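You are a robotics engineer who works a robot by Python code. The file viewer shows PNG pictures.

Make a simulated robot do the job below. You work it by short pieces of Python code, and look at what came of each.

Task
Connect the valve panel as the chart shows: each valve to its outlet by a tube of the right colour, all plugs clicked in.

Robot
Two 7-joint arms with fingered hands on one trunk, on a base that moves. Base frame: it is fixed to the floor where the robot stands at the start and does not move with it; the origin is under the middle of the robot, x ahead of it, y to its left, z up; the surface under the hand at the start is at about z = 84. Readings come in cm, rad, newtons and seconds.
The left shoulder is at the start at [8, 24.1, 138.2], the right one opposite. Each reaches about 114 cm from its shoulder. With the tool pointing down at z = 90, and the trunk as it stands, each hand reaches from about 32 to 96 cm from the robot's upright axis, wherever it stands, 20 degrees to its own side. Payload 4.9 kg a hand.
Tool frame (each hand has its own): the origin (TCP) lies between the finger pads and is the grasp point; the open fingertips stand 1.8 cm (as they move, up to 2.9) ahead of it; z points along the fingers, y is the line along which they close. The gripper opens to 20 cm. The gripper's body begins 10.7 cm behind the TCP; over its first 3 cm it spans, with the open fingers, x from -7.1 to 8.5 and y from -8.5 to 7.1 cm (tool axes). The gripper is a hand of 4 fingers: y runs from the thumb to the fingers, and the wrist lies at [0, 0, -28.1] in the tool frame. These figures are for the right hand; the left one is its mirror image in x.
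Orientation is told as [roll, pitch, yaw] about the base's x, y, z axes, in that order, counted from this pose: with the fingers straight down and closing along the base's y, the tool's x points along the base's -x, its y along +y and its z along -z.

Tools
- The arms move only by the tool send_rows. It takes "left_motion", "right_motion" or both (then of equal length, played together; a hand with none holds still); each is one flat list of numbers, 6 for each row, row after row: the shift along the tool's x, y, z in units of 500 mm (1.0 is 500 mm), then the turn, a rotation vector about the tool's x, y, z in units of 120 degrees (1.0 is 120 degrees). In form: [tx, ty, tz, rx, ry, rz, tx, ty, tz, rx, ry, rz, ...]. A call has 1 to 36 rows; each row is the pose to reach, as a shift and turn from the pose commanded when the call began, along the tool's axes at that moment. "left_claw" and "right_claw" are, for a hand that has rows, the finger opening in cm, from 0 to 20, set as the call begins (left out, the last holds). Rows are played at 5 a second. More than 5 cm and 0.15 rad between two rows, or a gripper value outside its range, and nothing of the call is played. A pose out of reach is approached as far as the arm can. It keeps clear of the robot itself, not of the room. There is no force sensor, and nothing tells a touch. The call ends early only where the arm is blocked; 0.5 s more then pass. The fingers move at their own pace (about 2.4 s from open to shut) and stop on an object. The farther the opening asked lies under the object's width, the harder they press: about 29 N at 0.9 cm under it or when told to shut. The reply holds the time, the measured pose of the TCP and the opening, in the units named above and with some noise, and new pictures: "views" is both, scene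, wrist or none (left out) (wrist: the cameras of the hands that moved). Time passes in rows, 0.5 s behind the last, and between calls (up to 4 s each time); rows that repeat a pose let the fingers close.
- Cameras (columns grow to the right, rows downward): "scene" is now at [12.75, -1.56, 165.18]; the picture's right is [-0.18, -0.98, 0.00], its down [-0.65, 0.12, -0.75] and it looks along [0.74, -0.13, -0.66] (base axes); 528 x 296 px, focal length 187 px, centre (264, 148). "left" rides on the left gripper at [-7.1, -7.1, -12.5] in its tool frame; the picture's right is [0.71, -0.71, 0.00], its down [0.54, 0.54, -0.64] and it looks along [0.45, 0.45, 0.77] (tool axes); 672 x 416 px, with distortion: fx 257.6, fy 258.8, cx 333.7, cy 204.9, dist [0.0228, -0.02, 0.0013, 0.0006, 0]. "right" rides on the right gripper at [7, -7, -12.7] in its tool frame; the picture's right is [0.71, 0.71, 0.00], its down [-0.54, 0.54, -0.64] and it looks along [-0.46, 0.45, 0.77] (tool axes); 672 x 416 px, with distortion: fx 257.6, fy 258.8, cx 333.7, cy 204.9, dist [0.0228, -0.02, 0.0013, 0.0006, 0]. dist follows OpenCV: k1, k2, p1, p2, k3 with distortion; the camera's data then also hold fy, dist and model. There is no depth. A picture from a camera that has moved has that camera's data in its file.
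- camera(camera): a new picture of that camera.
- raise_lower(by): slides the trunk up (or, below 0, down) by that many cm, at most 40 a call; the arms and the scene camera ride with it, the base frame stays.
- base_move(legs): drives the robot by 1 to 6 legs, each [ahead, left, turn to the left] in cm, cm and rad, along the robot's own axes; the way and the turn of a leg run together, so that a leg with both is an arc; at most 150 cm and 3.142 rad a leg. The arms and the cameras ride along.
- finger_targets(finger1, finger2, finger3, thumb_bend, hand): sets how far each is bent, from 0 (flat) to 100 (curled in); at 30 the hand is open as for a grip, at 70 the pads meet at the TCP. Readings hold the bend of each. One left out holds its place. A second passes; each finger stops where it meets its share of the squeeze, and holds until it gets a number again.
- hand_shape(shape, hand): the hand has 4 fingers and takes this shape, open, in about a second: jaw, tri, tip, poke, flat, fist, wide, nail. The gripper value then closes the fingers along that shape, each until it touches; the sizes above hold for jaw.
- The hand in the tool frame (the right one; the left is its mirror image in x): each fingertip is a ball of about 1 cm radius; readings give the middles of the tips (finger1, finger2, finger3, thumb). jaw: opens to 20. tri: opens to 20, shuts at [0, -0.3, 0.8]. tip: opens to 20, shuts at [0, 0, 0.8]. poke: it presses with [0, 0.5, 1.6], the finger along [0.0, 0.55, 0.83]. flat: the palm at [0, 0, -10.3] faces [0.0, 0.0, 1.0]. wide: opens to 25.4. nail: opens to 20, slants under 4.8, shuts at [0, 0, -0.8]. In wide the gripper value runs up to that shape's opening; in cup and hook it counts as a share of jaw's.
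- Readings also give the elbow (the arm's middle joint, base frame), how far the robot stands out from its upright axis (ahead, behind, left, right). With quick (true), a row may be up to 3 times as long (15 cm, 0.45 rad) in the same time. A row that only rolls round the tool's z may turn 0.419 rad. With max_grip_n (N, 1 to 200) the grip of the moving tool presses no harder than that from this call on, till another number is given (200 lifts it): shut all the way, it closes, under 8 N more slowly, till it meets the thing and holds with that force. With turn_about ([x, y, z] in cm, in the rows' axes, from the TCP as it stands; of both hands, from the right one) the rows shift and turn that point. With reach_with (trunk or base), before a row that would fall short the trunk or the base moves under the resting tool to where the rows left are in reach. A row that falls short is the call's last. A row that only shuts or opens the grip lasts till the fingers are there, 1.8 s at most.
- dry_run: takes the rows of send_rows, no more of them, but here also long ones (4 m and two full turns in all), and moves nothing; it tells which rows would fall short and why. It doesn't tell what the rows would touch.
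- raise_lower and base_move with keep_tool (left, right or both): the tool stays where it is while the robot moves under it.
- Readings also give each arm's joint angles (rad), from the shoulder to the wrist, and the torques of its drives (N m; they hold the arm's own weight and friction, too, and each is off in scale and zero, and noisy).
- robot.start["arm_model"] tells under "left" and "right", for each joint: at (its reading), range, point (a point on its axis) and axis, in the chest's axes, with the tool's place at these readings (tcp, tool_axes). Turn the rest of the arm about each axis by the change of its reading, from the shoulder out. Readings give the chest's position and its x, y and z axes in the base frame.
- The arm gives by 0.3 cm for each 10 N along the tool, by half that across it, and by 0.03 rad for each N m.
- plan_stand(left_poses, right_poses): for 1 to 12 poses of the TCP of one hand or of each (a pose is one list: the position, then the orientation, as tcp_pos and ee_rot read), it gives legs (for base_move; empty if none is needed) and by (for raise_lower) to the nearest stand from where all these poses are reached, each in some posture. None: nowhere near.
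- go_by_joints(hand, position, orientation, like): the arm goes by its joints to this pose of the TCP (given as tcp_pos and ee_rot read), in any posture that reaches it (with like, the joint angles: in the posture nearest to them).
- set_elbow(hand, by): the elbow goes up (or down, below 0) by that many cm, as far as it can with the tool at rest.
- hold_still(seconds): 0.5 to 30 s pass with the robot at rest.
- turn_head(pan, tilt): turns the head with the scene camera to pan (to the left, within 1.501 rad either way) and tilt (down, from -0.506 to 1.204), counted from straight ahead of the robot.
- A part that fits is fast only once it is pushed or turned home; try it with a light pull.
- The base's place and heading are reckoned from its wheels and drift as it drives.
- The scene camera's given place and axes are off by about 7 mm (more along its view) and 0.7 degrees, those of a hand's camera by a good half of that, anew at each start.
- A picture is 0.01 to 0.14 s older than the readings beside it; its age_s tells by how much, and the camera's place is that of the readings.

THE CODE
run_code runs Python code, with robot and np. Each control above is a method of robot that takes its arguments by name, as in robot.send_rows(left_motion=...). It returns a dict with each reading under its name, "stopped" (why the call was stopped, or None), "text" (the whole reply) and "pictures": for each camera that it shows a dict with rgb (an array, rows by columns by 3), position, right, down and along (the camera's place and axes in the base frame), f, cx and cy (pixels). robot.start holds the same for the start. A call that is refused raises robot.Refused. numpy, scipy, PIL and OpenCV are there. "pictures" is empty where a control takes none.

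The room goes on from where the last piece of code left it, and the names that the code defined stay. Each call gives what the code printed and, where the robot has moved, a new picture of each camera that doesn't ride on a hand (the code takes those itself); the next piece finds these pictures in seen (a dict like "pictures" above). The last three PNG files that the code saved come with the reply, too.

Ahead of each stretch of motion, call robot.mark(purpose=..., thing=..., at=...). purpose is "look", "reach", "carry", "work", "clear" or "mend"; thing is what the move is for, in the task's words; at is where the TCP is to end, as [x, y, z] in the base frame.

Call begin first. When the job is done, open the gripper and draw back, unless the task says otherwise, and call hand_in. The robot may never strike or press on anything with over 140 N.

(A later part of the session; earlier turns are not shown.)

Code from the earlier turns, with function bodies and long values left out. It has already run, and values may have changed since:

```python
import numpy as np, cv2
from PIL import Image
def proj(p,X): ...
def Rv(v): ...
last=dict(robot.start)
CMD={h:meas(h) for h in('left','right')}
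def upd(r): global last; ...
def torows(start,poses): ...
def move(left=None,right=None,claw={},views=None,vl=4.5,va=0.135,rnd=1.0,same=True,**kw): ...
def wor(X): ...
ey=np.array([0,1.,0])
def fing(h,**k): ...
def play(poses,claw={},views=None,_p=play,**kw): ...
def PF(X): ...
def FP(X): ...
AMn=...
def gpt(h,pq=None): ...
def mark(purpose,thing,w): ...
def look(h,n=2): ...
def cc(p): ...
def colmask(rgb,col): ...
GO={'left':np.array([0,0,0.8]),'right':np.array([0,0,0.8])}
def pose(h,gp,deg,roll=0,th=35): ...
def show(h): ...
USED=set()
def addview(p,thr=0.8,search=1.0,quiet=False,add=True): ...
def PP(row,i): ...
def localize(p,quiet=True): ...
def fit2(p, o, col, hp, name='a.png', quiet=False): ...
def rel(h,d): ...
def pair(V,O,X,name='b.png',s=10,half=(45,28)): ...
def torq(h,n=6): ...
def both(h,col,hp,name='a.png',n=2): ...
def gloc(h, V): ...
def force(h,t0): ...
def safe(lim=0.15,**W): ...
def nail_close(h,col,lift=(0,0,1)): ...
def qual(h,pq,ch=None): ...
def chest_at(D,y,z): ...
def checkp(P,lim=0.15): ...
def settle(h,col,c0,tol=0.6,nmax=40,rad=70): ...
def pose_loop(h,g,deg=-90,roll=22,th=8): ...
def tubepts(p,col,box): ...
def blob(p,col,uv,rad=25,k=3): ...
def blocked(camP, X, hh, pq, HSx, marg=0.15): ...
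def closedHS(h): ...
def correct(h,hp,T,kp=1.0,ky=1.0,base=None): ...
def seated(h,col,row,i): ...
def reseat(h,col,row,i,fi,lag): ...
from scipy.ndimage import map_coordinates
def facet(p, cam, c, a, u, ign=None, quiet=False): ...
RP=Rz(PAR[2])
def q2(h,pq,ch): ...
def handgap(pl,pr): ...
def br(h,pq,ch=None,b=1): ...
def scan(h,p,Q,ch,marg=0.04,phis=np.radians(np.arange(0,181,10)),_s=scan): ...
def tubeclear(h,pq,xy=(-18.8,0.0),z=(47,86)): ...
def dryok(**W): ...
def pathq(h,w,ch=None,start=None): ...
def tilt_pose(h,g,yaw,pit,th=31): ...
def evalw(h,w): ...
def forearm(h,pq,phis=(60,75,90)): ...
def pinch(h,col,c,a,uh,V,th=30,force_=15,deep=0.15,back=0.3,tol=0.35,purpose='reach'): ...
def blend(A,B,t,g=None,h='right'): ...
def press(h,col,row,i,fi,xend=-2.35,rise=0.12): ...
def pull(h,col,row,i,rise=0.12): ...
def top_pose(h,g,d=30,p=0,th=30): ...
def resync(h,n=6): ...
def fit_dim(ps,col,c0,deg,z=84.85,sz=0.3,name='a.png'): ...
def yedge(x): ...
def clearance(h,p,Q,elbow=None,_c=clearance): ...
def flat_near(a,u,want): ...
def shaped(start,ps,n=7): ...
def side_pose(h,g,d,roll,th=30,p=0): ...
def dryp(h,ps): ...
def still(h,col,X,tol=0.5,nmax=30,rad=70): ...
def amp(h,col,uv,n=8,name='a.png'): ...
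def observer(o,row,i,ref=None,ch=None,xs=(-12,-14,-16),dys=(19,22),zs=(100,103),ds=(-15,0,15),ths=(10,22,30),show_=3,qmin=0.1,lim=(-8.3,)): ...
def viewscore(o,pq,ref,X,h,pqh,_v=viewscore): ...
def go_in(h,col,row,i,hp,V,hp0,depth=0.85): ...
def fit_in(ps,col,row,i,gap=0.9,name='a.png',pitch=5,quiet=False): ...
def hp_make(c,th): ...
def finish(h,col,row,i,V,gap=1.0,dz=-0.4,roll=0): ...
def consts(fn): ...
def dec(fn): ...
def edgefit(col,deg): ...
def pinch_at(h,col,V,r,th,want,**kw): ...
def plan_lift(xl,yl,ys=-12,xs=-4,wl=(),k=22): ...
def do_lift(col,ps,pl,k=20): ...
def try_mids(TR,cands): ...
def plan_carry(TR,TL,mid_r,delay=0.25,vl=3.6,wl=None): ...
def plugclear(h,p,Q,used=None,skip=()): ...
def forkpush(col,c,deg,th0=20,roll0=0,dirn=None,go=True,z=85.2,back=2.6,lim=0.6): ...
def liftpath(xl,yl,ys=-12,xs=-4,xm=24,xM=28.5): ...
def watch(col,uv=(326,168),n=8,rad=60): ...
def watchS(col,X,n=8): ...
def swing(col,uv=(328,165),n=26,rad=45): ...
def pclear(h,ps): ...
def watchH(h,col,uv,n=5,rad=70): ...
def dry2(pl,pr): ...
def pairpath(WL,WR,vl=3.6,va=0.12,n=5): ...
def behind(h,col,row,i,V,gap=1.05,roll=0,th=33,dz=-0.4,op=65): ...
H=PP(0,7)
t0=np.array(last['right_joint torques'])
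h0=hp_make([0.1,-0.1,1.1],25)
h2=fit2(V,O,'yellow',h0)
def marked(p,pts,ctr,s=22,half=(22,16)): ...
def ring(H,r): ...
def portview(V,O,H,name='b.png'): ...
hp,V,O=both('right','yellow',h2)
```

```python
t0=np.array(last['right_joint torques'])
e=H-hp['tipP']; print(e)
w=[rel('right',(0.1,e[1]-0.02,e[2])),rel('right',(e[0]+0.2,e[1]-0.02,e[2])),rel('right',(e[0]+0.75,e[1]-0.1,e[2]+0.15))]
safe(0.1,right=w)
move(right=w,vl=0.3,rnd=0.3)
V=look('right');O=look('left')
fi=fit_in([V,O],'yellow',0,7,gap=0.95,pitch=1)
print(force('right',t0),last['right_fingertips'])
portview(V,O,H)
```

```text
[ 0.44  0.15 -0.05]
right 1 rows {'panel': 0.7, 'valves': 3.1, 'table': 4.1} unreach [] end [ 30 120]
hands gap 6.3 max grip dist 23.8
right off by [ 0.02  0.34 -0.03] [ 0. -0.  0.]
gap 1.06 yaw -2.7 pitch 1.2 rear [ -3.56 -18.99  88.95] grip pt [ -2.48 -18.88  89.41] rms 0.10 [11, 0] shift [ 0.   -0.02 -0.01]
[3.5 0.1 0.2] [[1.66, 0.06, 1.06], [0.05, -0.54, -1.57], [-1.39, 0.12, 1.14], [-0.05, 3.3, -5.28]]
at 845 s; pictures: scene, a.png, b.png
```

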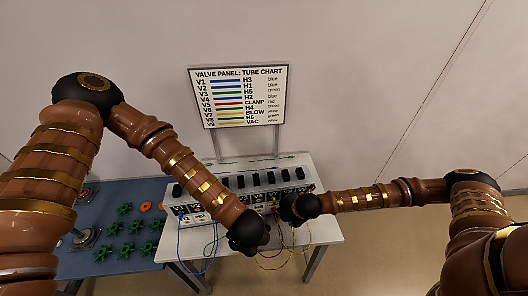

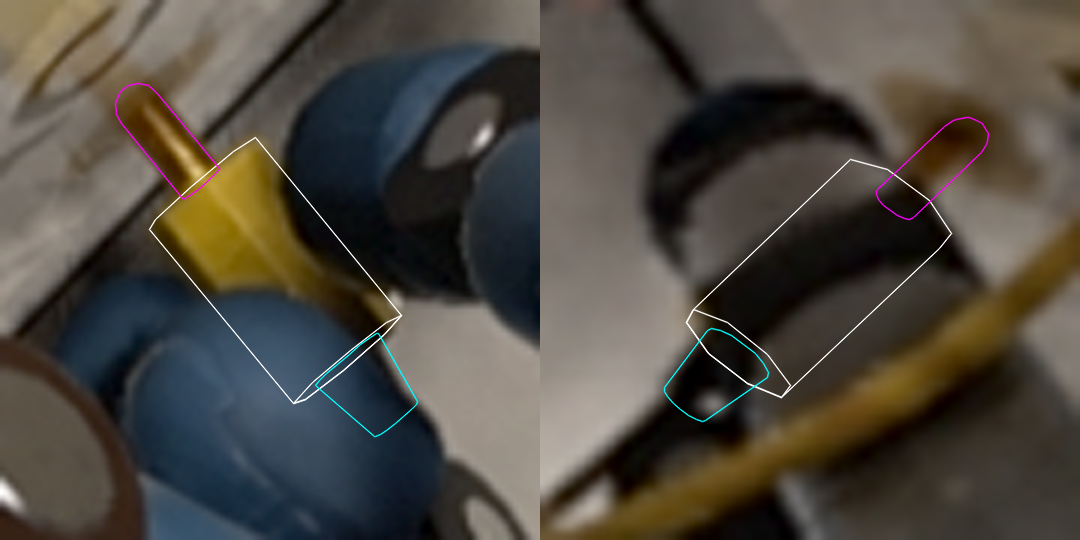

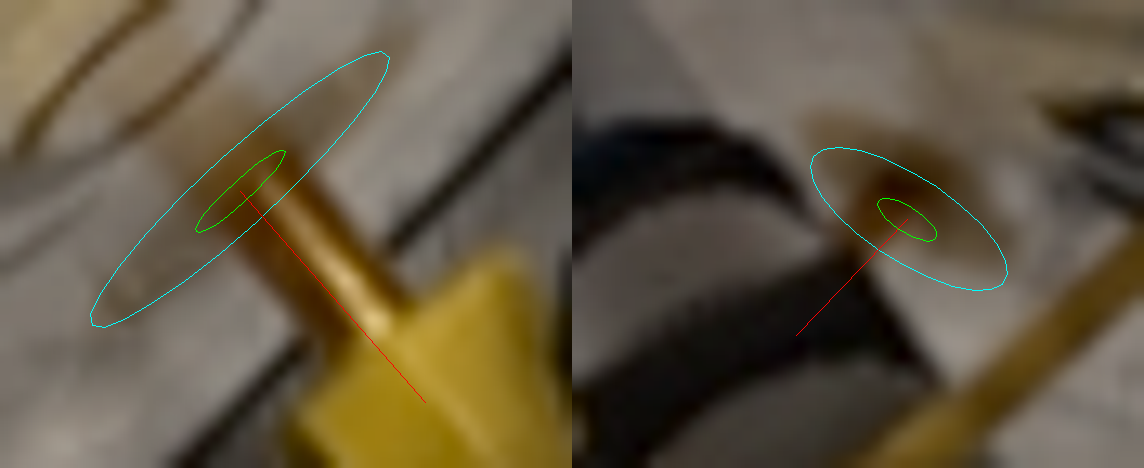

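```python
def deepen(h,col,row,i,t0,dx=0.6,dth=5,dy=0,dz=0):
    H=PP(row,i); oh='right' if h=='left' else 'left'
    p,Q=CMD[h]; g=p+Q@GO[h]
    Q2=Rv(np.radians(-dth)*(RP@ey))@Q
    if np.arccos(-Q2[2,2])<np.arccos(-Q[2,2]): Q2=Rv(np.radians(dth)*(RP@ey))@Q
    w=[(g+RP@np.array([dx,dy,dz])-Q2@GO[h],Q2)]
    safe(0.15,**{h:w})
    play({h:[CMD[h]]},max_grip_n=30)
    fing(h,finger1=72,finger3=72)
    move(**{h:w},vl=0.25,va=0.035)
    F=force(h,t0)
    V=look(h);O=look(oh)
    fi=fit_in([V,O],col,row,i,gap=0.9,pitch=1)
    print(F,last[h+'_fingertips'])
    portview(V,O,H)
    return fi,V,O
fi,V,O=deepen('right','yellow',0,7,t0,dx=0.6,dth=5,dy=-0.15,dz=-0.05)
```

```text
right 1 rows {'panel': 0.4, 'valves': 3.6, 'table': 4.0} unreach [] end [ 30 120]
hands gap 6.7 max grip dist 24.2
right off by [ 0.02  0.32 -0.07] [ 0. -0.  0.]
right [65.0, 81.0, 70.0, 100.0] [[1.86, 0.25, 1.22], [0.01, -0.49, -1.58], [-1.08, 0.11, 0.76], [-0.05, 3.3, -5.28]] 5.94
right off by [-0.08  0.31 -0.13] [ 0.  0. -0.]
gap 0.95 yaw 2.2 pitch 5.2 rear [ -3.44 -19.3   88.72] grip pt [ -2.   -18.96  89.22] rms 0.24 [18, 0] shift [ 0.    0.05 -0.06]
[5.2 0.1 0.2] [[1.77, 0.4, 1.16], [0.01, -0.64, -1.59], [-1.05, 0.42, 0.71], [-0.05, 3.3, -5.28]]
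at 848 s; pictures: scene, a.png, b.png
```

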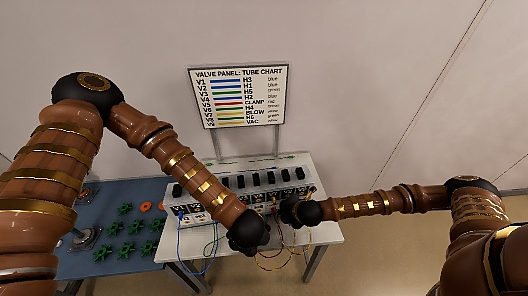

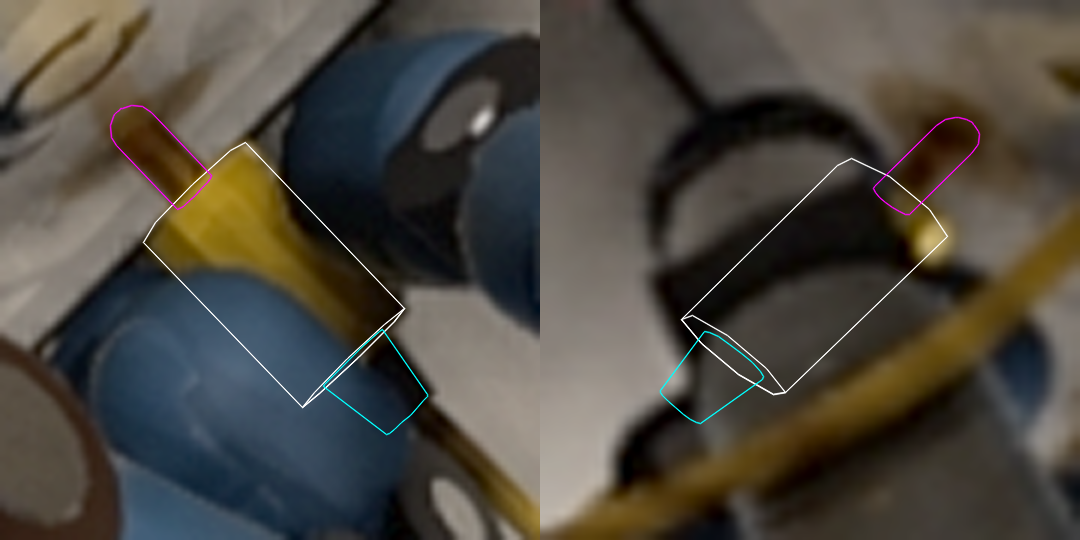

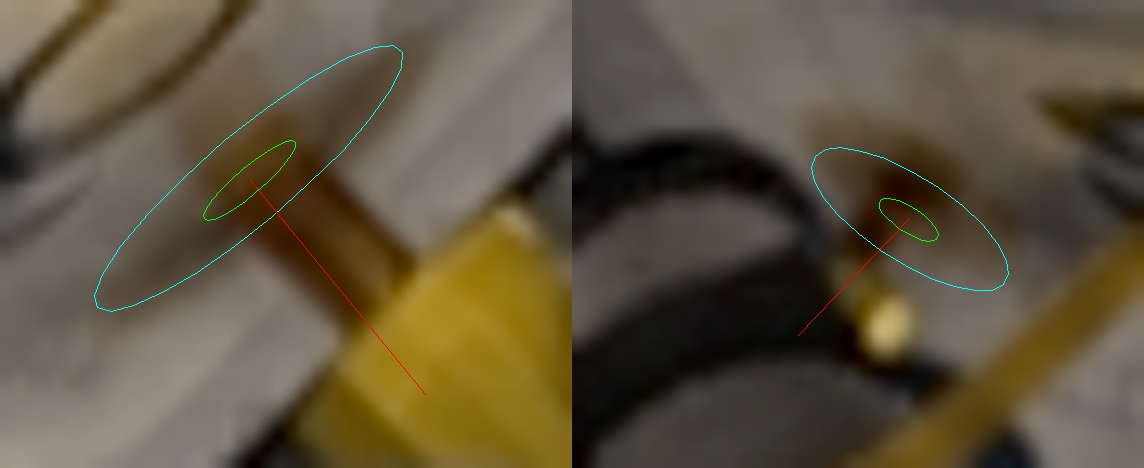

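```python
dec(fit_in)
def behind(h,col,row,i,V,gap=1.0,roll=0,th=33,dz=-0.4,half=2.3):
    H=PP(row,i); oh='right' if h=='left' else 'left'
    g=gloc(h,V)
    off=0.5*((gpt(h)-g)+(PF(V['tool'][0]+V['tool'][1]@GO[h])-g))
    w=[pose(h,H+np.array([-(gap+2.5+0.92),0,dz])+off,0,roll,th)]
    safe(**{h:w})
    T=np.array(last[h+'_fingertips']); m=0.5*(T[0][0]+T[2][0]); s=np.sign(T[0][0])
    b1=67-(half+s*m-1.78)/0.235; b3=67-(half-s*m-1.78)/0.235
    mark('work',col+' tube, plug in its port',w)
    fing(h,finger1=round(float(b1),1),finger3=round(float(b3),1))
    T=np.array(last[h+'_fingertips'])
    if min(abs(T[0][0]-m),abs(T[2][0]-m))<1.95:
        fing(h,finger1=round(float(b1)-1.2,1),finger3=round(float(b3)-1.2,1)); T=np.array(last[h+'_fingertips'])
    assert min(abs(T[0][0]-m),abs(T[2][0]-m))>1.95,'fingers not open'
    move(**{h:w},vl=1.0,va=0.06,max_grip_n=30)
    V=look(h);O=look(oh)
    fi=fit_in([V,O],col,row,i,gap=gap,pitch=3)
    pair(V,O,H+np.array([-2,0,0]))
    uv=proj(cc(V),FP(fi['c']))[0]; x0,y0=int(uv[0]),int(uv[1])
    fi['cover']=float(colmask(V['rgb'][y0-5:y0+6,x0-5:x0+6],col).mean()); print('cover',fi['cover'])
    return fi,V,O
fi,V,O=behind('right','yellow',0,7,V,gap=1.0,roll=3)
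```

```text
fit_in : ps get_iter for_iter =>p; 'ports' p contains_op if_true jump_backward addview + NULL p True False ('quiet', 'add') call_kw ; len + NULL p 'ports' [] call1 2 bool(<) if_true jump_backward addview + NULL p 0.7 True False ('thr', 'quiet', 'add') call_kw ; jump_backward end_for ; ps get_iter p swap blist0 swap get_iter for_iter =>p; localize + NULL p call1 list_append jump_backward end_for ; swap =>p; =>cams; FP + NULL PP + NULL row, i call2 call1 =>H; Rz + NULL PAR 2 [] call1 =>Q0; ps 0 [] =>hold, hold; 'tool' [] hold 'tool2' store_subscr fingermask + NULL ps 0 [] 1.3 call2 blist1 =>igs; zip + NULL ps 1 None binary_slice cams 1 None binary_slice call2 get_iter for_iter unpack_sequence =>p, c; handmask_other + NULL c, hold call2 =>m1; fingermask + NULL p 1.3 call2 =>m2, igs; .append + NULL|self m1, m2 btuple2 <code object <lambda> at 0x7f2 make_function set_function_attribute call1 ; jump_backward end_for ; H Q0 btuple2 <code object geo at 0x7f2c1195 make_function set_function_attribute =>geo; cams btuple1 <code object cs at 0x7f2c11999 make_function set_function_attribute =>cs; ps get_iter p swap blist0 swap get_iter for_iter =>p; len + NULL p 'ports' [] call1 2 bool(>=) if_false 0.04 jump_forward 0.12 list_append jump_backward end_for ; swap =>p; =>sg; gap pitch sg sp0 btuple4 <code object <lambda> at 0x7f2 make_function set_function_attribute =>pr; blist0 (0.1, 0.1, 0.1, 0.05, 0.05, 0. list_extend 0.1 blist1 3 * len + NULL ps call1 * + =>xs; None =>best; Q0 ex @ =>A; np .array + NULL|self blist0 (0, 0, 1.0) list_extend call1 =>U; A H U btuple3 <code object mirror at 0x7f2c1 make_function set_function_attribute =>mirror; col btuple1 <code object bres at 0x7f2c119 make_function set_function_attribute =>bres; 0 np .pi 8 / btuple2 get_iter for_iter =>sp0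; np .r_ gap 0 0 0 np .radians + NULL|self pitch call1 sp0 np .zeros + NULL|self 3 len + NULL ps call1 * call1 btuple7 [] =>x; zip + NULL ps cams igs call3 get_iter p c ig swap blist0 swap get_iter for_iter unpack_sequence =>p, c; =>ig; prep + NULL p, c blist2 geo x call1 None 3 binary_slice list_extend col list_append call_intrinsic_1 8 ig c btuple2 mirror btuple1 <code object <lambda> at 0x7f2 make_function set_function_attribute set_function_attribute ('m', 'ign') bconst_key_map2 call_function_ex list_append jump_backward end_for ; swap =>ig; =>c; =>p; =>dats; least_squares + NULL bres cs dats geo pr btuple5 <code object <lambda> at 0x7f2 make_function set_function_attribute x xs 12 ('x_scale', 'max_nfev') call_kw .x =>x; (2.25, 1.5) get_iter for_iter =>rg; zip + NULL ps cs x call1 igs call3 get_iter p c ig swap blist0 swap get_iter for_iter unpack_sequence =>p, c; =>ig; edges + NULL p, c blist2 geo x call1 list_extend rg list_append call_intrinsic_1 'ign' ig bmap1 call_function_ex list_append jump_backward end_for ; swap =>ig; =>c; =>p; =>Es; Es get_iter E swap blist0 swap get_iter for_iter =>E; E E None None bslice2 0 btuple2 [] 0 == [] list_append jump_backward end_for ; swap =>E; =>Es; least_squares + NULL Es cs geo pr btuple4 <code object <lambda> at 0x7f2 make_function set_function_attribute x xs 'soft_l1' 20 ('x_scale', 'loss', 'max_nfev' call_kw =>s; s .x =>x; jump_backward end_for ; best if_none s .cost len + NULL s .fun call1 / best .cost len + NULL best .fun call1 / bool(<) if_true jump_backward s =>best; jump_backward end_for ; best .x =>x; geo x call1 unpack_sequence =>c; =>a; =>u; =>D; name to_bool if_false Image .fromarray + NULL|self np .hstack + NULL|self enumerate + NULL zip + NULL ps cs x call1 call2 call1 get_iter k p cm swap blist0 swap get_iter for_iter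 unpack_sequence =>k; unpack_sequence =>p; =>cm; overlay + NULL p cm c a u D k 0 bool(==) if_false 6 jump_forward 10 k 0 bool(==) if_false 45 jump_forward 27 ('D', 's', 'half') call_kw list_append jump_backward end_for ; swap =>cm; =>p; =>k; call1 call1 .save + NULL|self name call1 ; cs x call1 0 [] =>cam; toolcam0 + NULL hold 'h' [] hold call2 =>ct; camA + NULL cam call1 camA + NULL ct call1 .T @ =>Q; cam 'position' [] Q ct 'position' [] @ - =>t; dict + NULL x 0 [] PF + NULL c call1 a Q0 @ PF + NULL c a DIM 'Lb' [] * 2 / - call1 t Q btuple2 PF + NULL t Q GO hold 'h' [] [] @ + call1 0.7 np .sqrt + NULL|self np .mean + NULL|self best .fun 2 ** call1 call1 * ('gap', 'c', 'a', 'rear', 'too call_kw =>out; quiet to_bool if_true print + NULL 'gap %.2f yaw %.1f pitch %.1f' x 0 [] np .degrees + NULL|self x 3 [] call1 np .degrees + NULL|self x 4 [] call1 btuple3 % 'rear' out 'rear' [] 'grip pt' out 'gp' [] 'rms %.2f' out 'rms' [] % Es get_iter E swap blist0 swap get_iter for_iter =>E; len + NULL E call1 list_append jump_backward end_for ; swap =>E; 'shift' x 6 9 binary_slice Q0 @ call9 ; out return_value swap ; swap =>p; reraise swap ; swap =>p; reraise swap ; swap =>ig; =>c; =>p; reraise swap ; swap =>ig; =>c; =>p; reraise swap ; swap =>E; reraise swap ; swap =>cm; =>p; =>k; reraise swap ; swap =>E; reraise
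right 1 rows {'panel': 3.4, 'table': 3.3} unreach [] end [ 50 120]
hands gap 5.2 max grip dist 23.2
right [61.0, 81.0, 66.0, 100.0] [[2.94, 0.0, 0.95], [0.01, -0.64, -1.59], [-2.02, 0.03, 0.85], [-0.05, 3.3, -5.28]] 6.24
right off by [ 0.96 -0.9   0.37] [ 0.02 -0.01 -0.03]
gap 1.00 yaw 3.1 pitch 2.1 rear [ -3.5  -19.35  88.89] grip pt [ -3.05 -18.97  88.87] rms 0.19 [60, 20] shift [ 0.04  0.07 -0.05]
cover 1.0
at 851 s; pictures: scene, a.png, b.png
```

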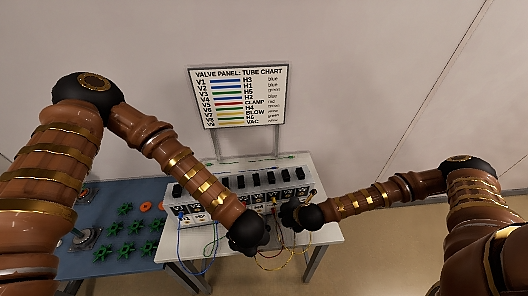

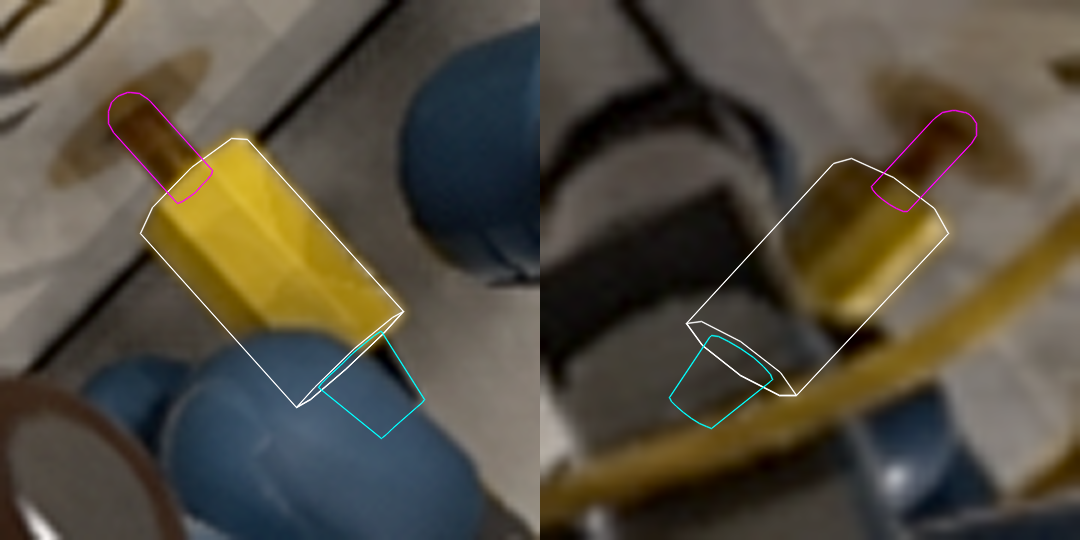

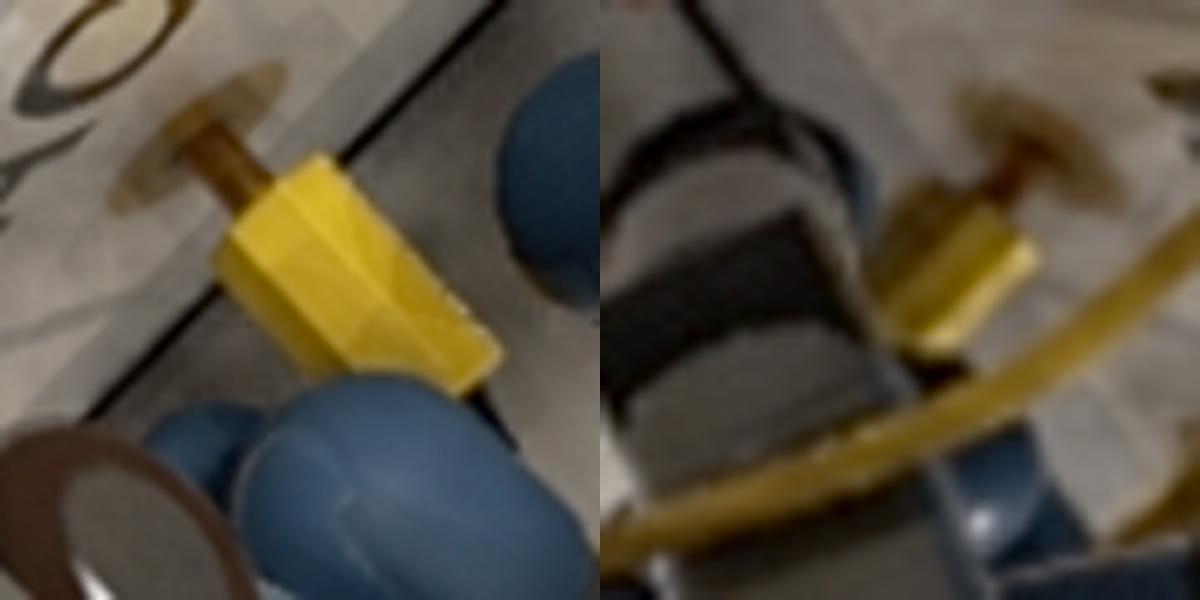

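```python
print(last['stopped']); print(last['text'][:420]); show('right'); show('left'); print(AMn['right']['lo'],AMn['right']['hi'])
```

```text
None
time_s: 850.8
left_tcp_pos: [68.08, 30.53, 100.31]
left_ee_rot: [-0.385, 0.002, 0.746]
left_opening: 5.95
left_shape: fingers
left_bend: [66.0, 81.0, 67.0, 100.0]
left_fingertips: [[-1.46, -0.08, 1.12], [-0.01, -0.5, -1.5], [1.53, -0.08, 1.05], [-0.06, 3.31, -5.34]]
left_joint angles: [0.138, 1.831, -2.173, 2.442, 0.96, -1.271, -0.7]
left_joint torques: [0.52, 25.66, 5.59, 1.42, -0.17, -0.4, -0.15]
left_elbow: [94.7,
right grip [ -3.04 -19.14  88.96] q [ 0.99  1.36 -2.3   2.34 -2.87  1.24  1.81] elbow [-22.79 -58.62 129.22] tips [[2.66, 0.06, 0.81], [0.01, -0.64, -1.59], [-2.04, 0.02, 0.78], [-0.05, 3.3, -5.28]]
left grip [-14.22  -1.14  99.57] q [ 0.14  1.83 -2.17  2.44  0.96 -1.27 -0.7 ] elbow [ -5.23  26.54 150.38] tips [[-1.46, -0.08, 1.12], [-0.01, -0.5, -1.5], [1.53, -0.08, 1.05], [-0.06, 3.31, -5.34]]
[-1.87 -1.15 -2.57  0.03 -2.86 -2.01 -3.  ] [1.87 2.16 2.57 2.57 2.86 2.01 3.  ]
at 851 s; pictures: none, as the robot has not moved
```

```python
resync('right',3)
mark('work','yellow tube, plug in its port',[CMD['right']])
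upd(robot.set_elbow(hand='right',by=8)); show('right'); resync('right',2)
w=[pose('right',H+np.array([-4.42,0,-0.3]),0,3,33)]
safe(right=w); assert dryok(right=w)
move(right=w,vl=1.0,va=0.06,max_grip_n=30); show('right')
V=look('right');O=look('left')
fi=fit_in([V,O],'yellow',0,7,gap=1.0,pitch=3)
pair(V,O,H+np.array([-2,0,0]))
```

```text
resync right [1.23 0.11 0.19] [ 1.3 -0.7 -1.4]
right grip [ -3.02 -19.14  88.95] q [ 0.94  1.42 -2.33  2.34 -2.87  1.22  1.89] elbow [-20.79 -57.64 131.53] tips [[2.66, 0.06, 0.81], [0.01, -0.64, -1.59], [-2.04, 0.02, 0.78], [-0.05, 3.3, -5.28]]
resync right [-0.02 -0.05  0.  ] [ 0.  -0.  -0.1]
right 1 rows {'panel': 3.4, 'table': 3.5} unreach [] end [ 50 120]
hands gap 5.1 max grip dist 23.1
right hand would fall short: row 1 (row 1: joint 5 at its end (1 is at the shoulder); short by 1.1 cm and 0.035 rad; another posture of the arm reaches the last pose; with reach_with the robot looks for a place from which the rows are in reach)
right fingertips at the last pose, as now bent (base frame): [[59.9, 8.9, 88.8], [61.3, 11.3, 91.2], [63.4, 12.1, 89.0], [57.6, 15.1, 92.2]]
Traceback (most recent call last):
  File "code286", line 5, in <module>
    safe(right=w); assert dryok(right=w)
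                          ~~~~~^^^^^^^^^
AssertionError
at 852 s; pictures: scene
```

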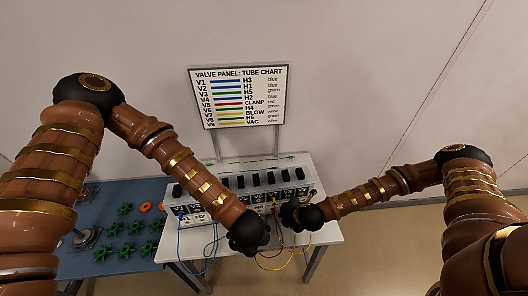

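```python
q0=np.array(last['right_joint angles'])
def reach(h,pqs):
    t=robot.dry_run(**{h+'_motion':torows(CMD[h],pqs)})['text']
    return 'fall short' not in t
for th in (33,30,28):
    for ro in (3,0,-3,8):
        for d in (0,5,-5):
            pqs=[pose('right',H+np.array([x,0,-0.3]),d,ro,th) for x in(-4.5,-2.4)]
            ok=reach('right',pqs)
            if ok: print(th,ro,d,round(clearance('right',*pose('right',H+np.array([-3.0,0,0]),d,ro,th))['panel'],1),pclear('right',pqs[:1]+[pose('right',H+np.array([-3.0,0,0]),d,ro,th)]))
```

```text
33 3 -5 1.8 {(0, 6): (1.1, 1.4), (1, 6): (2.3, -0.8), (0, 8): (1.2, 1.2)}
33 0 0 2.0 {(0, 6): (1.1, 1.3), (1, 6): (2.9, -1.1), (0, 8): (1.1, 1.3)}
33 0 -5 1.8 {(0, 6): (0.9, 1.2), (1, 6): (2.4, -0.8), (0, 8): (1.4, 1.4)}
33 -3 0 2.0 {(0, 6): (1.0, 1.1), (1, 6): (3.1, -1.0), (0, 8): (1.3, 1.5)}
33 -3 -5 1.8 {(0, 6): (0.7, 1.0), (1, 6): (2.6, -0.6), (0, 8): (1.5, 1.6)}
30 3 0 1.8 {(0, 6): (1.3, 1.5), (1, 6): (2.4, -0.6), (0, 8): (1.0, 1.1)}
30 3 5 1.2 {(0, 6): (1.5, 1.6), (1, 6): (2.9, -0.3), (0, 8): (0.7, 1.0)}
30 3 -5 1.8 {(0, 6): (1.1, 1.4), (1, 6): (1.9, -1.2), (0, 8): (1.2, 1.2)}
30 0 0 1.8 {(0, 6): (1.1, 1.3), (1, 6): (2.5, -1.0), (0, 8): (1.1, 1.3)}
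30 0 5 1.3 {(0, 6): (1.3, 1.4), (1, 6): (3.0, -0.7), (0, 8): (0.9, 1.2)}
30 0 -5 1.8 {(0, 6): (0.9, 1.2), (1, 6): (2.0, -0.8), (0, 8): (1.3, 1.4)}
30 -3 0 1.8 {(0, 6): (1.0, 1.1), (1, 6): (2.7, -1.0), (0, 8): (1.3, 1.5)}
30 -3 5 1.5 {(0, 6): (1.2, 1.2), (1, 6): (3.2, -1.0), (0, 8): (1.1, 1.4)}
30 -3 -5 1.7 {(0, 6): (0.7, 1.0), (1, 6): (2.2, -0.4), (0, 8): (1.5, 1.6)}
30 8 0 1.8 {(0, 6): (1.6, 1.9), (1, 6): (2.3, -0.3), (0, 8): (0.7, 0.9)}
30 8 5 1.1 {(0, 6): (1.9, 2.0), (1, 6): (2.7, -0.2), (0, 8): (0.5, 0.8)}
30 8 -5 1.8 {(0, 6): (1.4, 1.8), (1, 6): (1.8, -0.6), (0, 8): (0.9, 0.9)}
28 3 0 1.3 {(0, 6): (1.3, 1.6), (1, 6): (2.1, -0.9), (0, 8): (0.9, 1.2)}
28 3 5 0.6 {(0, 6): (1.5, 1.6), (1, 6): (2.7, -0.3), (0, 8): (0.7, 1.0)}
28 3 -5 1.6 {(0, 6): (1.1, 1.4), (1, 6): (1.6, -1.3), (0, 8): (1.2, 1.2)}
28 0 0 1.4 {(0, 6): (1.1, 1.4), (1, 6): (2.2, -0.9), (0, 8): (1.1, 1.4)}
28 0 5 0.8 {(0, 6): (1.3, 1.4), (1, 6): (2.8, -0.7), (0, 8): (0.9, 1.2)}
28 0 -5 1.5 {(0, 6): (0.9, 1.2), (1, 6): (1.8, -0.9), (0, 8): (1.3, 1.4)}
28 -3 0 1.5 {(0, 6): (0.9, 1.2), (1, 6): (2.4, -0.8), (0, 8): (1.3, 1.6)}
28 -3 5 0.9 {(0, 6): (1.2, 1.2), (1, 6): (2.9, -1.1), (0, 8): (1.1, 1.4)}
28 -3 -5 1.5 {(0, 6): (0.7, 1.0), (1, 6): (2.0, -0.6), (0, 8): (1.5, 1.6)}
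28 8 0 1.3 {(0, 6): (1.6, 1.9), (1, 6): (2.1, -0.4), (0, 8): (0.7, 0.9)}
28 8 5 0.5 {(0, 6): (1.8, 2.0), (1, 6): (2.5, -0.2), (0, 8): (0.5, 0.8)}
28 8 -5 1.6 {(0, 6): (1.4, 1.8), (1, 6): (1.6, -0.5), (0, 8): (0.9, 0.9)}
at 852 s; pictures: scene
```

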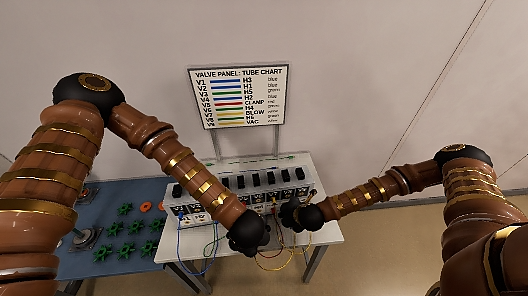

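```python
w=[pose('right',H+np.array([-4.42,-0.1,-0.3]),0,0,30)]
safe(right=w); assert dryok(right=w)
move(right=w,vl=1.0,va=0.06,max_grip_n=30); show('right')
V=look('right');O=look('left')
fi=fit_in([V,O],'yellow',0,7,gap=1.0,pitch=3)
pair(V,O,H+np.array([-2,0,0]))
```

```text
right 1 rows {'panel': 3.2, 'valves': 5.5, 'table': 3.6} unreach [] end [ 30 120]
hands gap 4.9 max grip dist 23.1
right off by [ 0.17 -0.09  0.24] [-0.  0.  0.]
right grip [ -4.24 -19.2   88.97] q [ 0.89  1.44 -2.33  2.35 -2.79  1.27  1.85] elbow [-18.93 -56.2  132.73] tips [[2.66, 0.06, 0.81], [0.0, -0.45, -1.53], [-2.04, 0.02, 0.78], [-0.05, 3.3, -5.28]]
gap 0.98 yaw 2.4 pitch 4.0 rear [ -3.47 -19.31  88.76] grip pt [ -4.37 -19.13  88.83] rms 0.22 [77, 38] shift [-0.01  0.02 -0.  ]
at 853 s; pictures: scene, a.png, b.png
```

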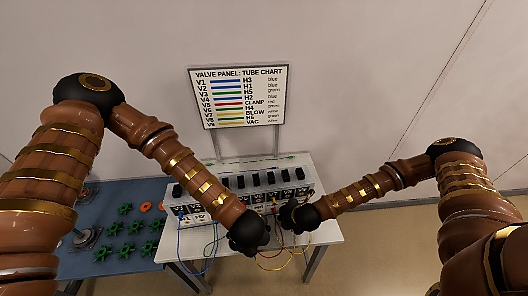

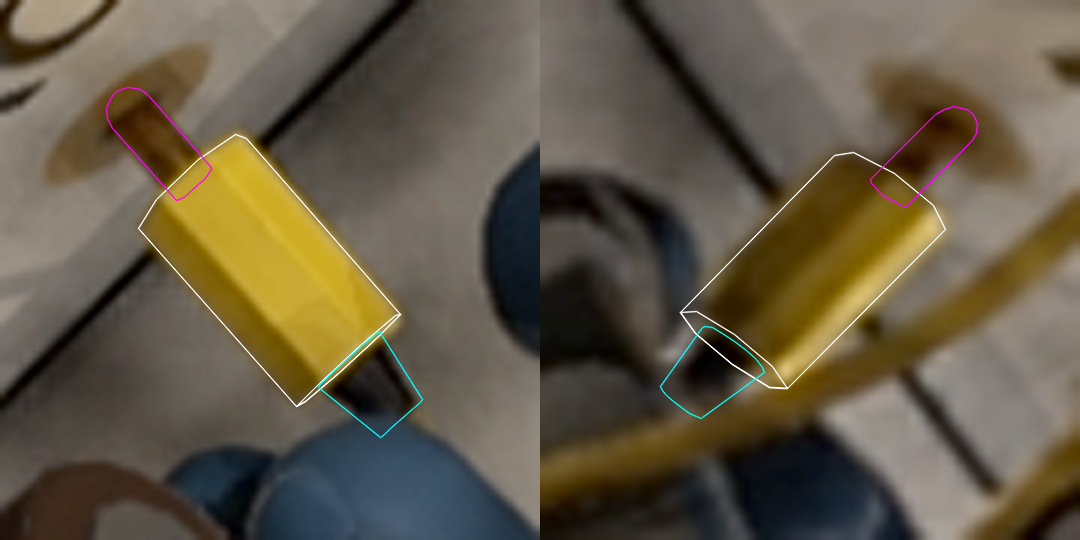

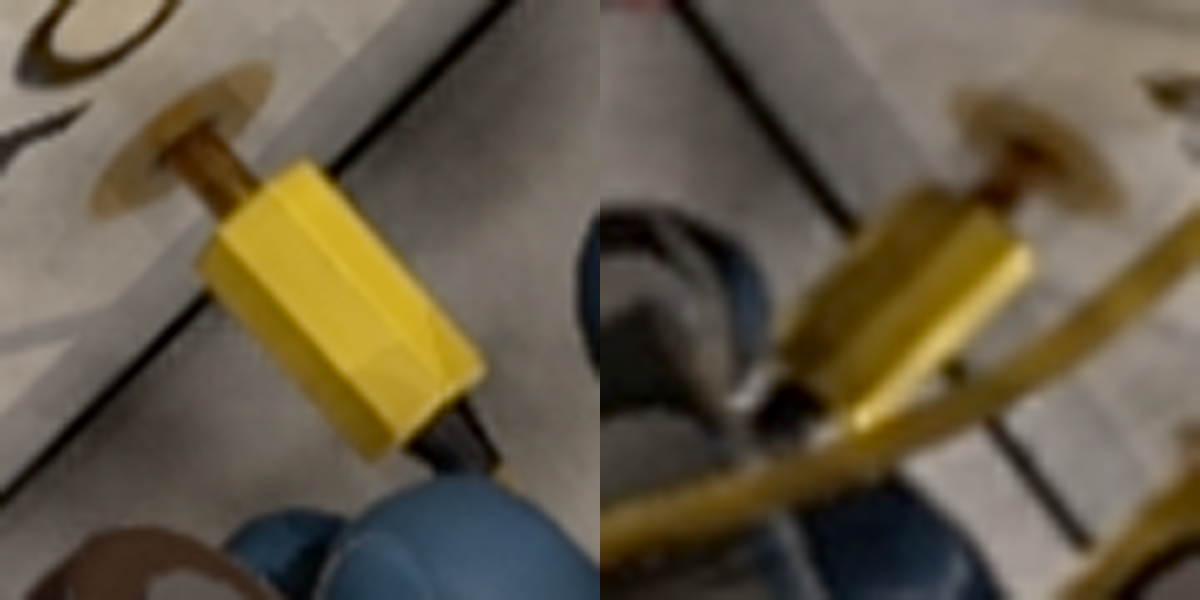

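```python
fi,V,O=press('right','yellow',0,7,fi)
if fi['gap']<0.16: fi,V,O=pull('right','yellow',0,7)
print(USED)
```

```text
right off by [ 0.16 -0.13  0.28] [-0.  0.  0.]
right [68.0, 81.0, 71.0, 100.0] [[1.42, 0.01, 1.02], [0.02, -0.6, -1.57], [-0.61, 0.01, 0.69], [-0.05, 3.3, -5.28]] 5.72
right off by [-0.18  0.48  0.25] [0.01 0.01 0.  ]
force [11.5 -0.2 -1.7] [1.23, 0.5, 0.89] [-0.81, 0.37, 0.65]
gap -0.02 yaw 0.8 pitch 2.3 rear [ -2.47 -19.19  88.93] grip pt [ -2.99 -18.99  89.34] rms 0.36 [63, 35] shift [-0.04  0.05  0.04]
right off by [ 0.21 -0.31  0.19] [-0.  0.  0.]
gap -0.02 yaw 2.1 pitch 2.3 rear [ -2.47 -19.27  88.93] grip pt [ -3.67 -19.12  89.26] rms 0.36 [66, 40] shift [-0.03  0.05  0.01]
tips [1.14, 0.05, 0.94] [-0.79, 0.05, 0.67]
{(0, 7), (1, 2), (0, 4), (1, 4), (0, 6), (0, 2), (1, 0), (1, 6), (0, 8)}
at 865 s; pictures: scene, a.png, b.png
```

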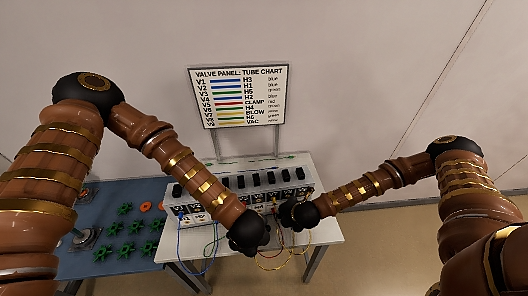

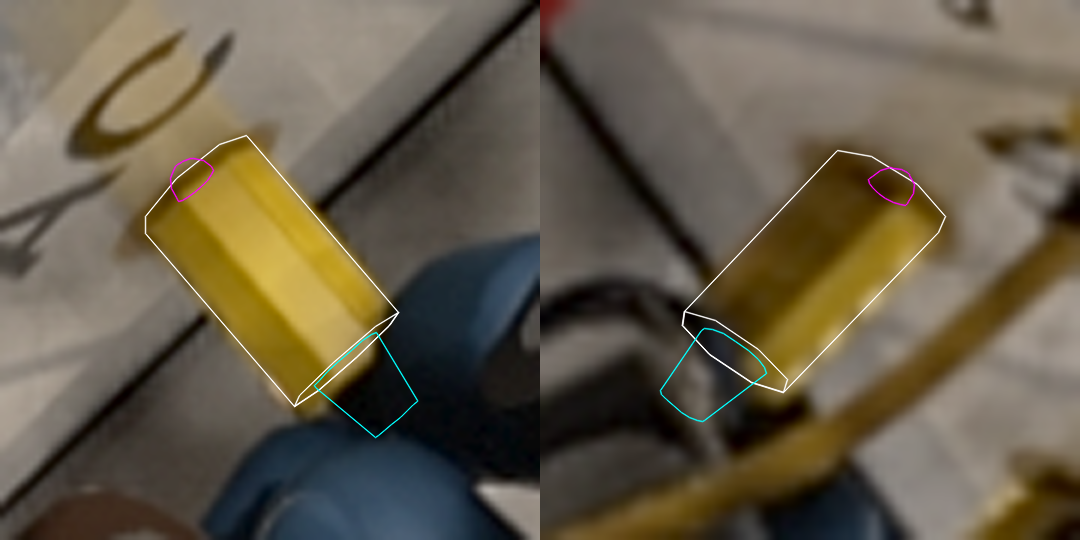

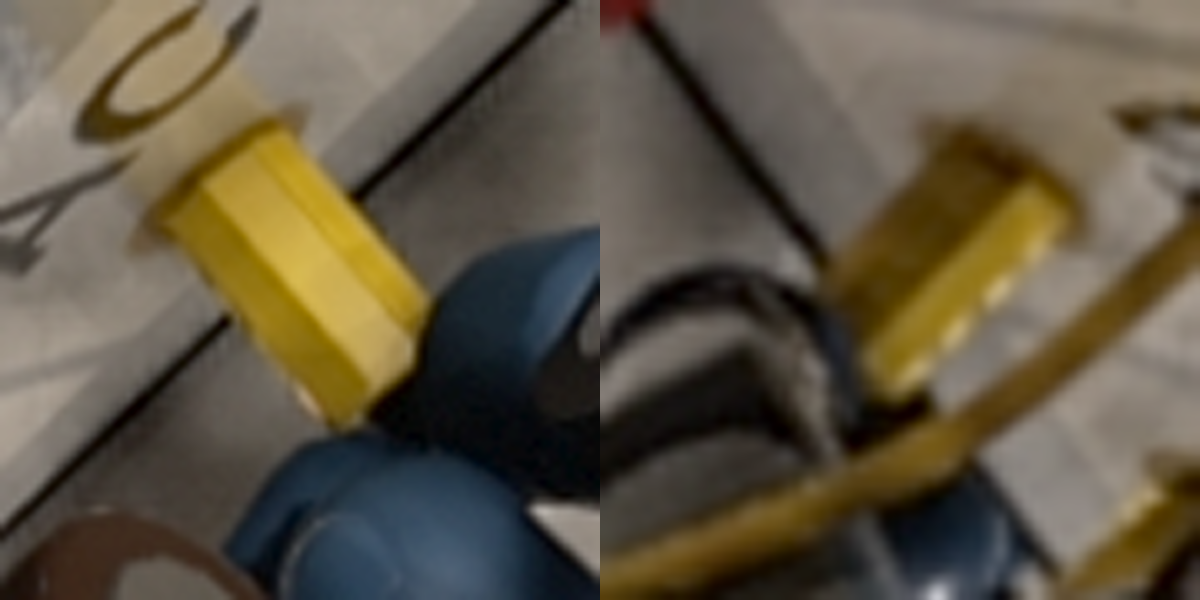

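```python
V=look('right',3);O=look('left',3)
for g0 in (0.1,0.3):
    f_=fit_in([V,O],'yellow',0,7,gap=g0,pitch=0,name='a.png')
f8=fit_in([V],'yellow',0,8,gap=0.15,pitch=0,name='c.png')
pair(V,O,H+np.array([-1.3,0,0]),s=14,half=(40,26))
```

```text
gap -0.02 yaw 2.0 pitch 2.6 rear [ -2.47 -19.27  88.92] grip pt [ -3.68 -19.12  89.26] rms 0.39 [68, 41] shift [-0.03  0.05  0.  ]
gap -0.02 yaw 2.0 pitch 2.6 rear [ -2.47 -19.27  88.92] grip pt [ -3.68 -19.12  89.26] rms 0.39 [68, 41] shift [-0.04  0.05  0.  ]
gap 0.12 yaw 0.7 pitch -10.5 rear [ -2.57 -25.61  89.56] grip pt [ -3.65 -19.14  89.2 ] rms 0.41 [94] shift [-0.01  0.02 -0.06]
at 865 s; pictures: a.png, c.png, b.png
```

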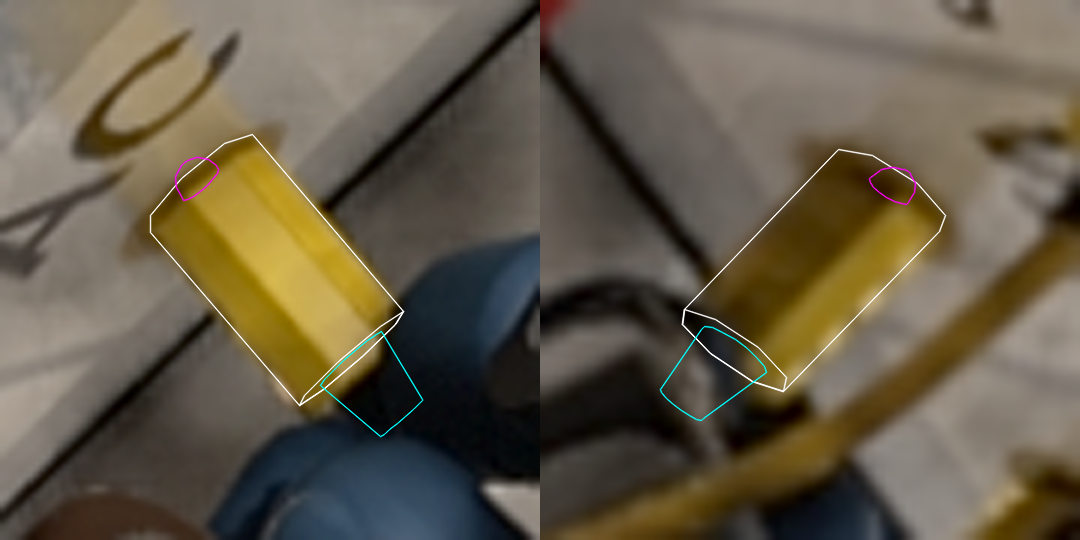

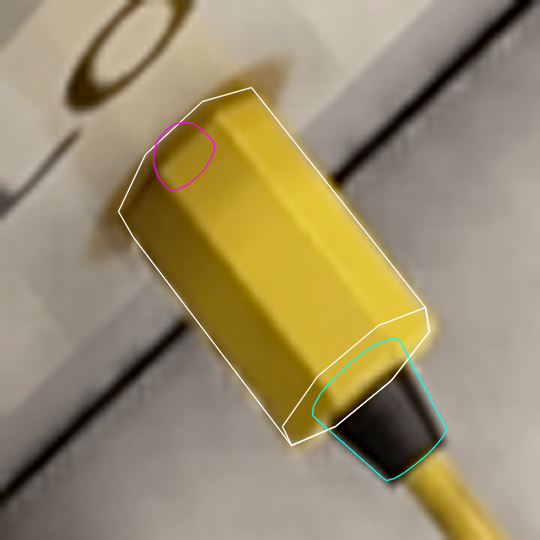

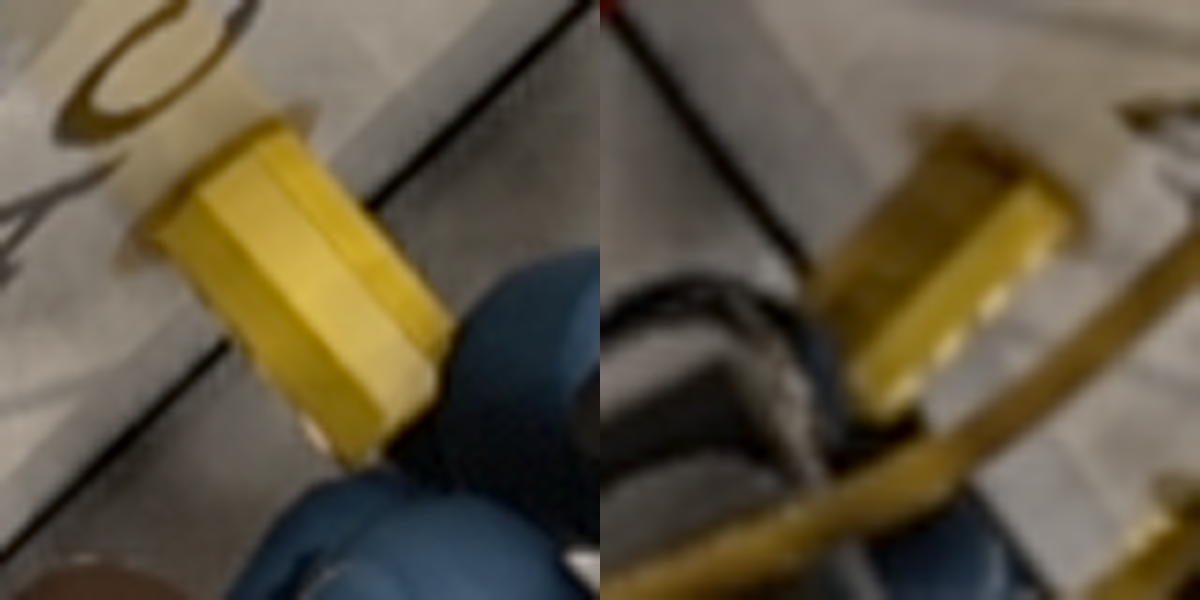

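```python
def rearx(V,fi,col,row,i):
    # where the colour ends along the plug's top line, as x in the panel frame
    cam=localize(V); H=PP(row,i); xs=np.arange(-3.6,0.4,0.02); out=[]
    for dy in (-0.2,0,0.2):
        uv=proj(cam,np.array([FP(H+np.array([x,dy,0.62])) for x in xs]))
        I=np.stack([map_coordinates(V['rgb'][...,k].astype(float),[uv[:,1],uv[:,0]],order=1) for k in range(3)],1)
        ch={'yellow':I[:,0]+I[:,1]-2*I[:,2],'green':2*I[:,1]-I[:,0]-I[:,2],'blue':2*I[:,2]-I[:,0]-I[:,1],'red':2*I[:,0]-I[:,1]-I[:,2]}[col]
        lv=np.median(ch[(xs>-2.2)&(xs<-1.2)]); k=np.where((ch<0.5*lv)&(xs<-1.5))[0]
        out.append(round(float(xs[k.max()]),2) if len(k) else None)
    return out
print('before',rearx(V,fi,'yellow',0,7),'BLOW',rearx(V,fi,'yellow',0,8))
t0=np.array(last['right_joint torques'])
w=[rel('right',(0.3,-0.1,-0.22)),rel('right',(1.62,-0.1,-0.25))]
safe(right=w); assert dryok(right=w)
mark('work','yellow tube, plug in its port',w)
move(right=w,vl=0.33,rnd=0.3,max_grip_n=30)
print(force('right',t0),last['right_fingertips'])
V=look('right');O=look('left'); fi=fit_in([V,O],'yellow',0,7,gap=0.1,pitch=0)
print('pressed',rearx(V,fi,'yellow',0,7))
fi,V,O=pull('right','yellow',0,7)
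print('after',rearx(V,fi,'yellow',0,7),'BLOW',rearx(V,fi,'yellow',0,8))
```

```text
before [-2.64, -2.66, -2.64] BLOW [-2.66, -2.66, -2.68]
right 1 rows {'panel': 1.1, 'valves': 3.4, 'table': 3.5} unreach [] end [ 30 120]
hands gap 5.7 max grip dist 24.2
right off by [-0.39  0.63  0.35] [0.01 0.01 0.01]
[24.1 -1.  -1.5] [[1.25, 0.3, 0.89], [0.02, -0.51, -1.57], [-0.68, 0.35, 0.6], [-0.05, 3.3, -5.28]]
gap -0.02 yaw 2.4 pitch 2.8 rear [ -2.47 -19.25  88.9 ] grip pt [ -3.19 -18.99  89.06] rms 0.47 [67, 38] shift [-0.05  0.1   0.  ]
pressed [-2.66, -2.66, -2.56]
gap 0.07 yaw 3.3 pitch 3.8 rear [ -2.56 -19.31  88.82] grip pt [ -3.89 -19.1   88.78] rms 0.32 [71, 37] shift [0.02 0.04 0.01]
tips [1.14, -0.41, 0.94] [-0.74, -0.31, 0.68]
after [-2.66, -2.66, -2.6] BLOW [-2.64, -2.64, -2.64]
at 868 s; pictures: scene, a.png, b.png
```

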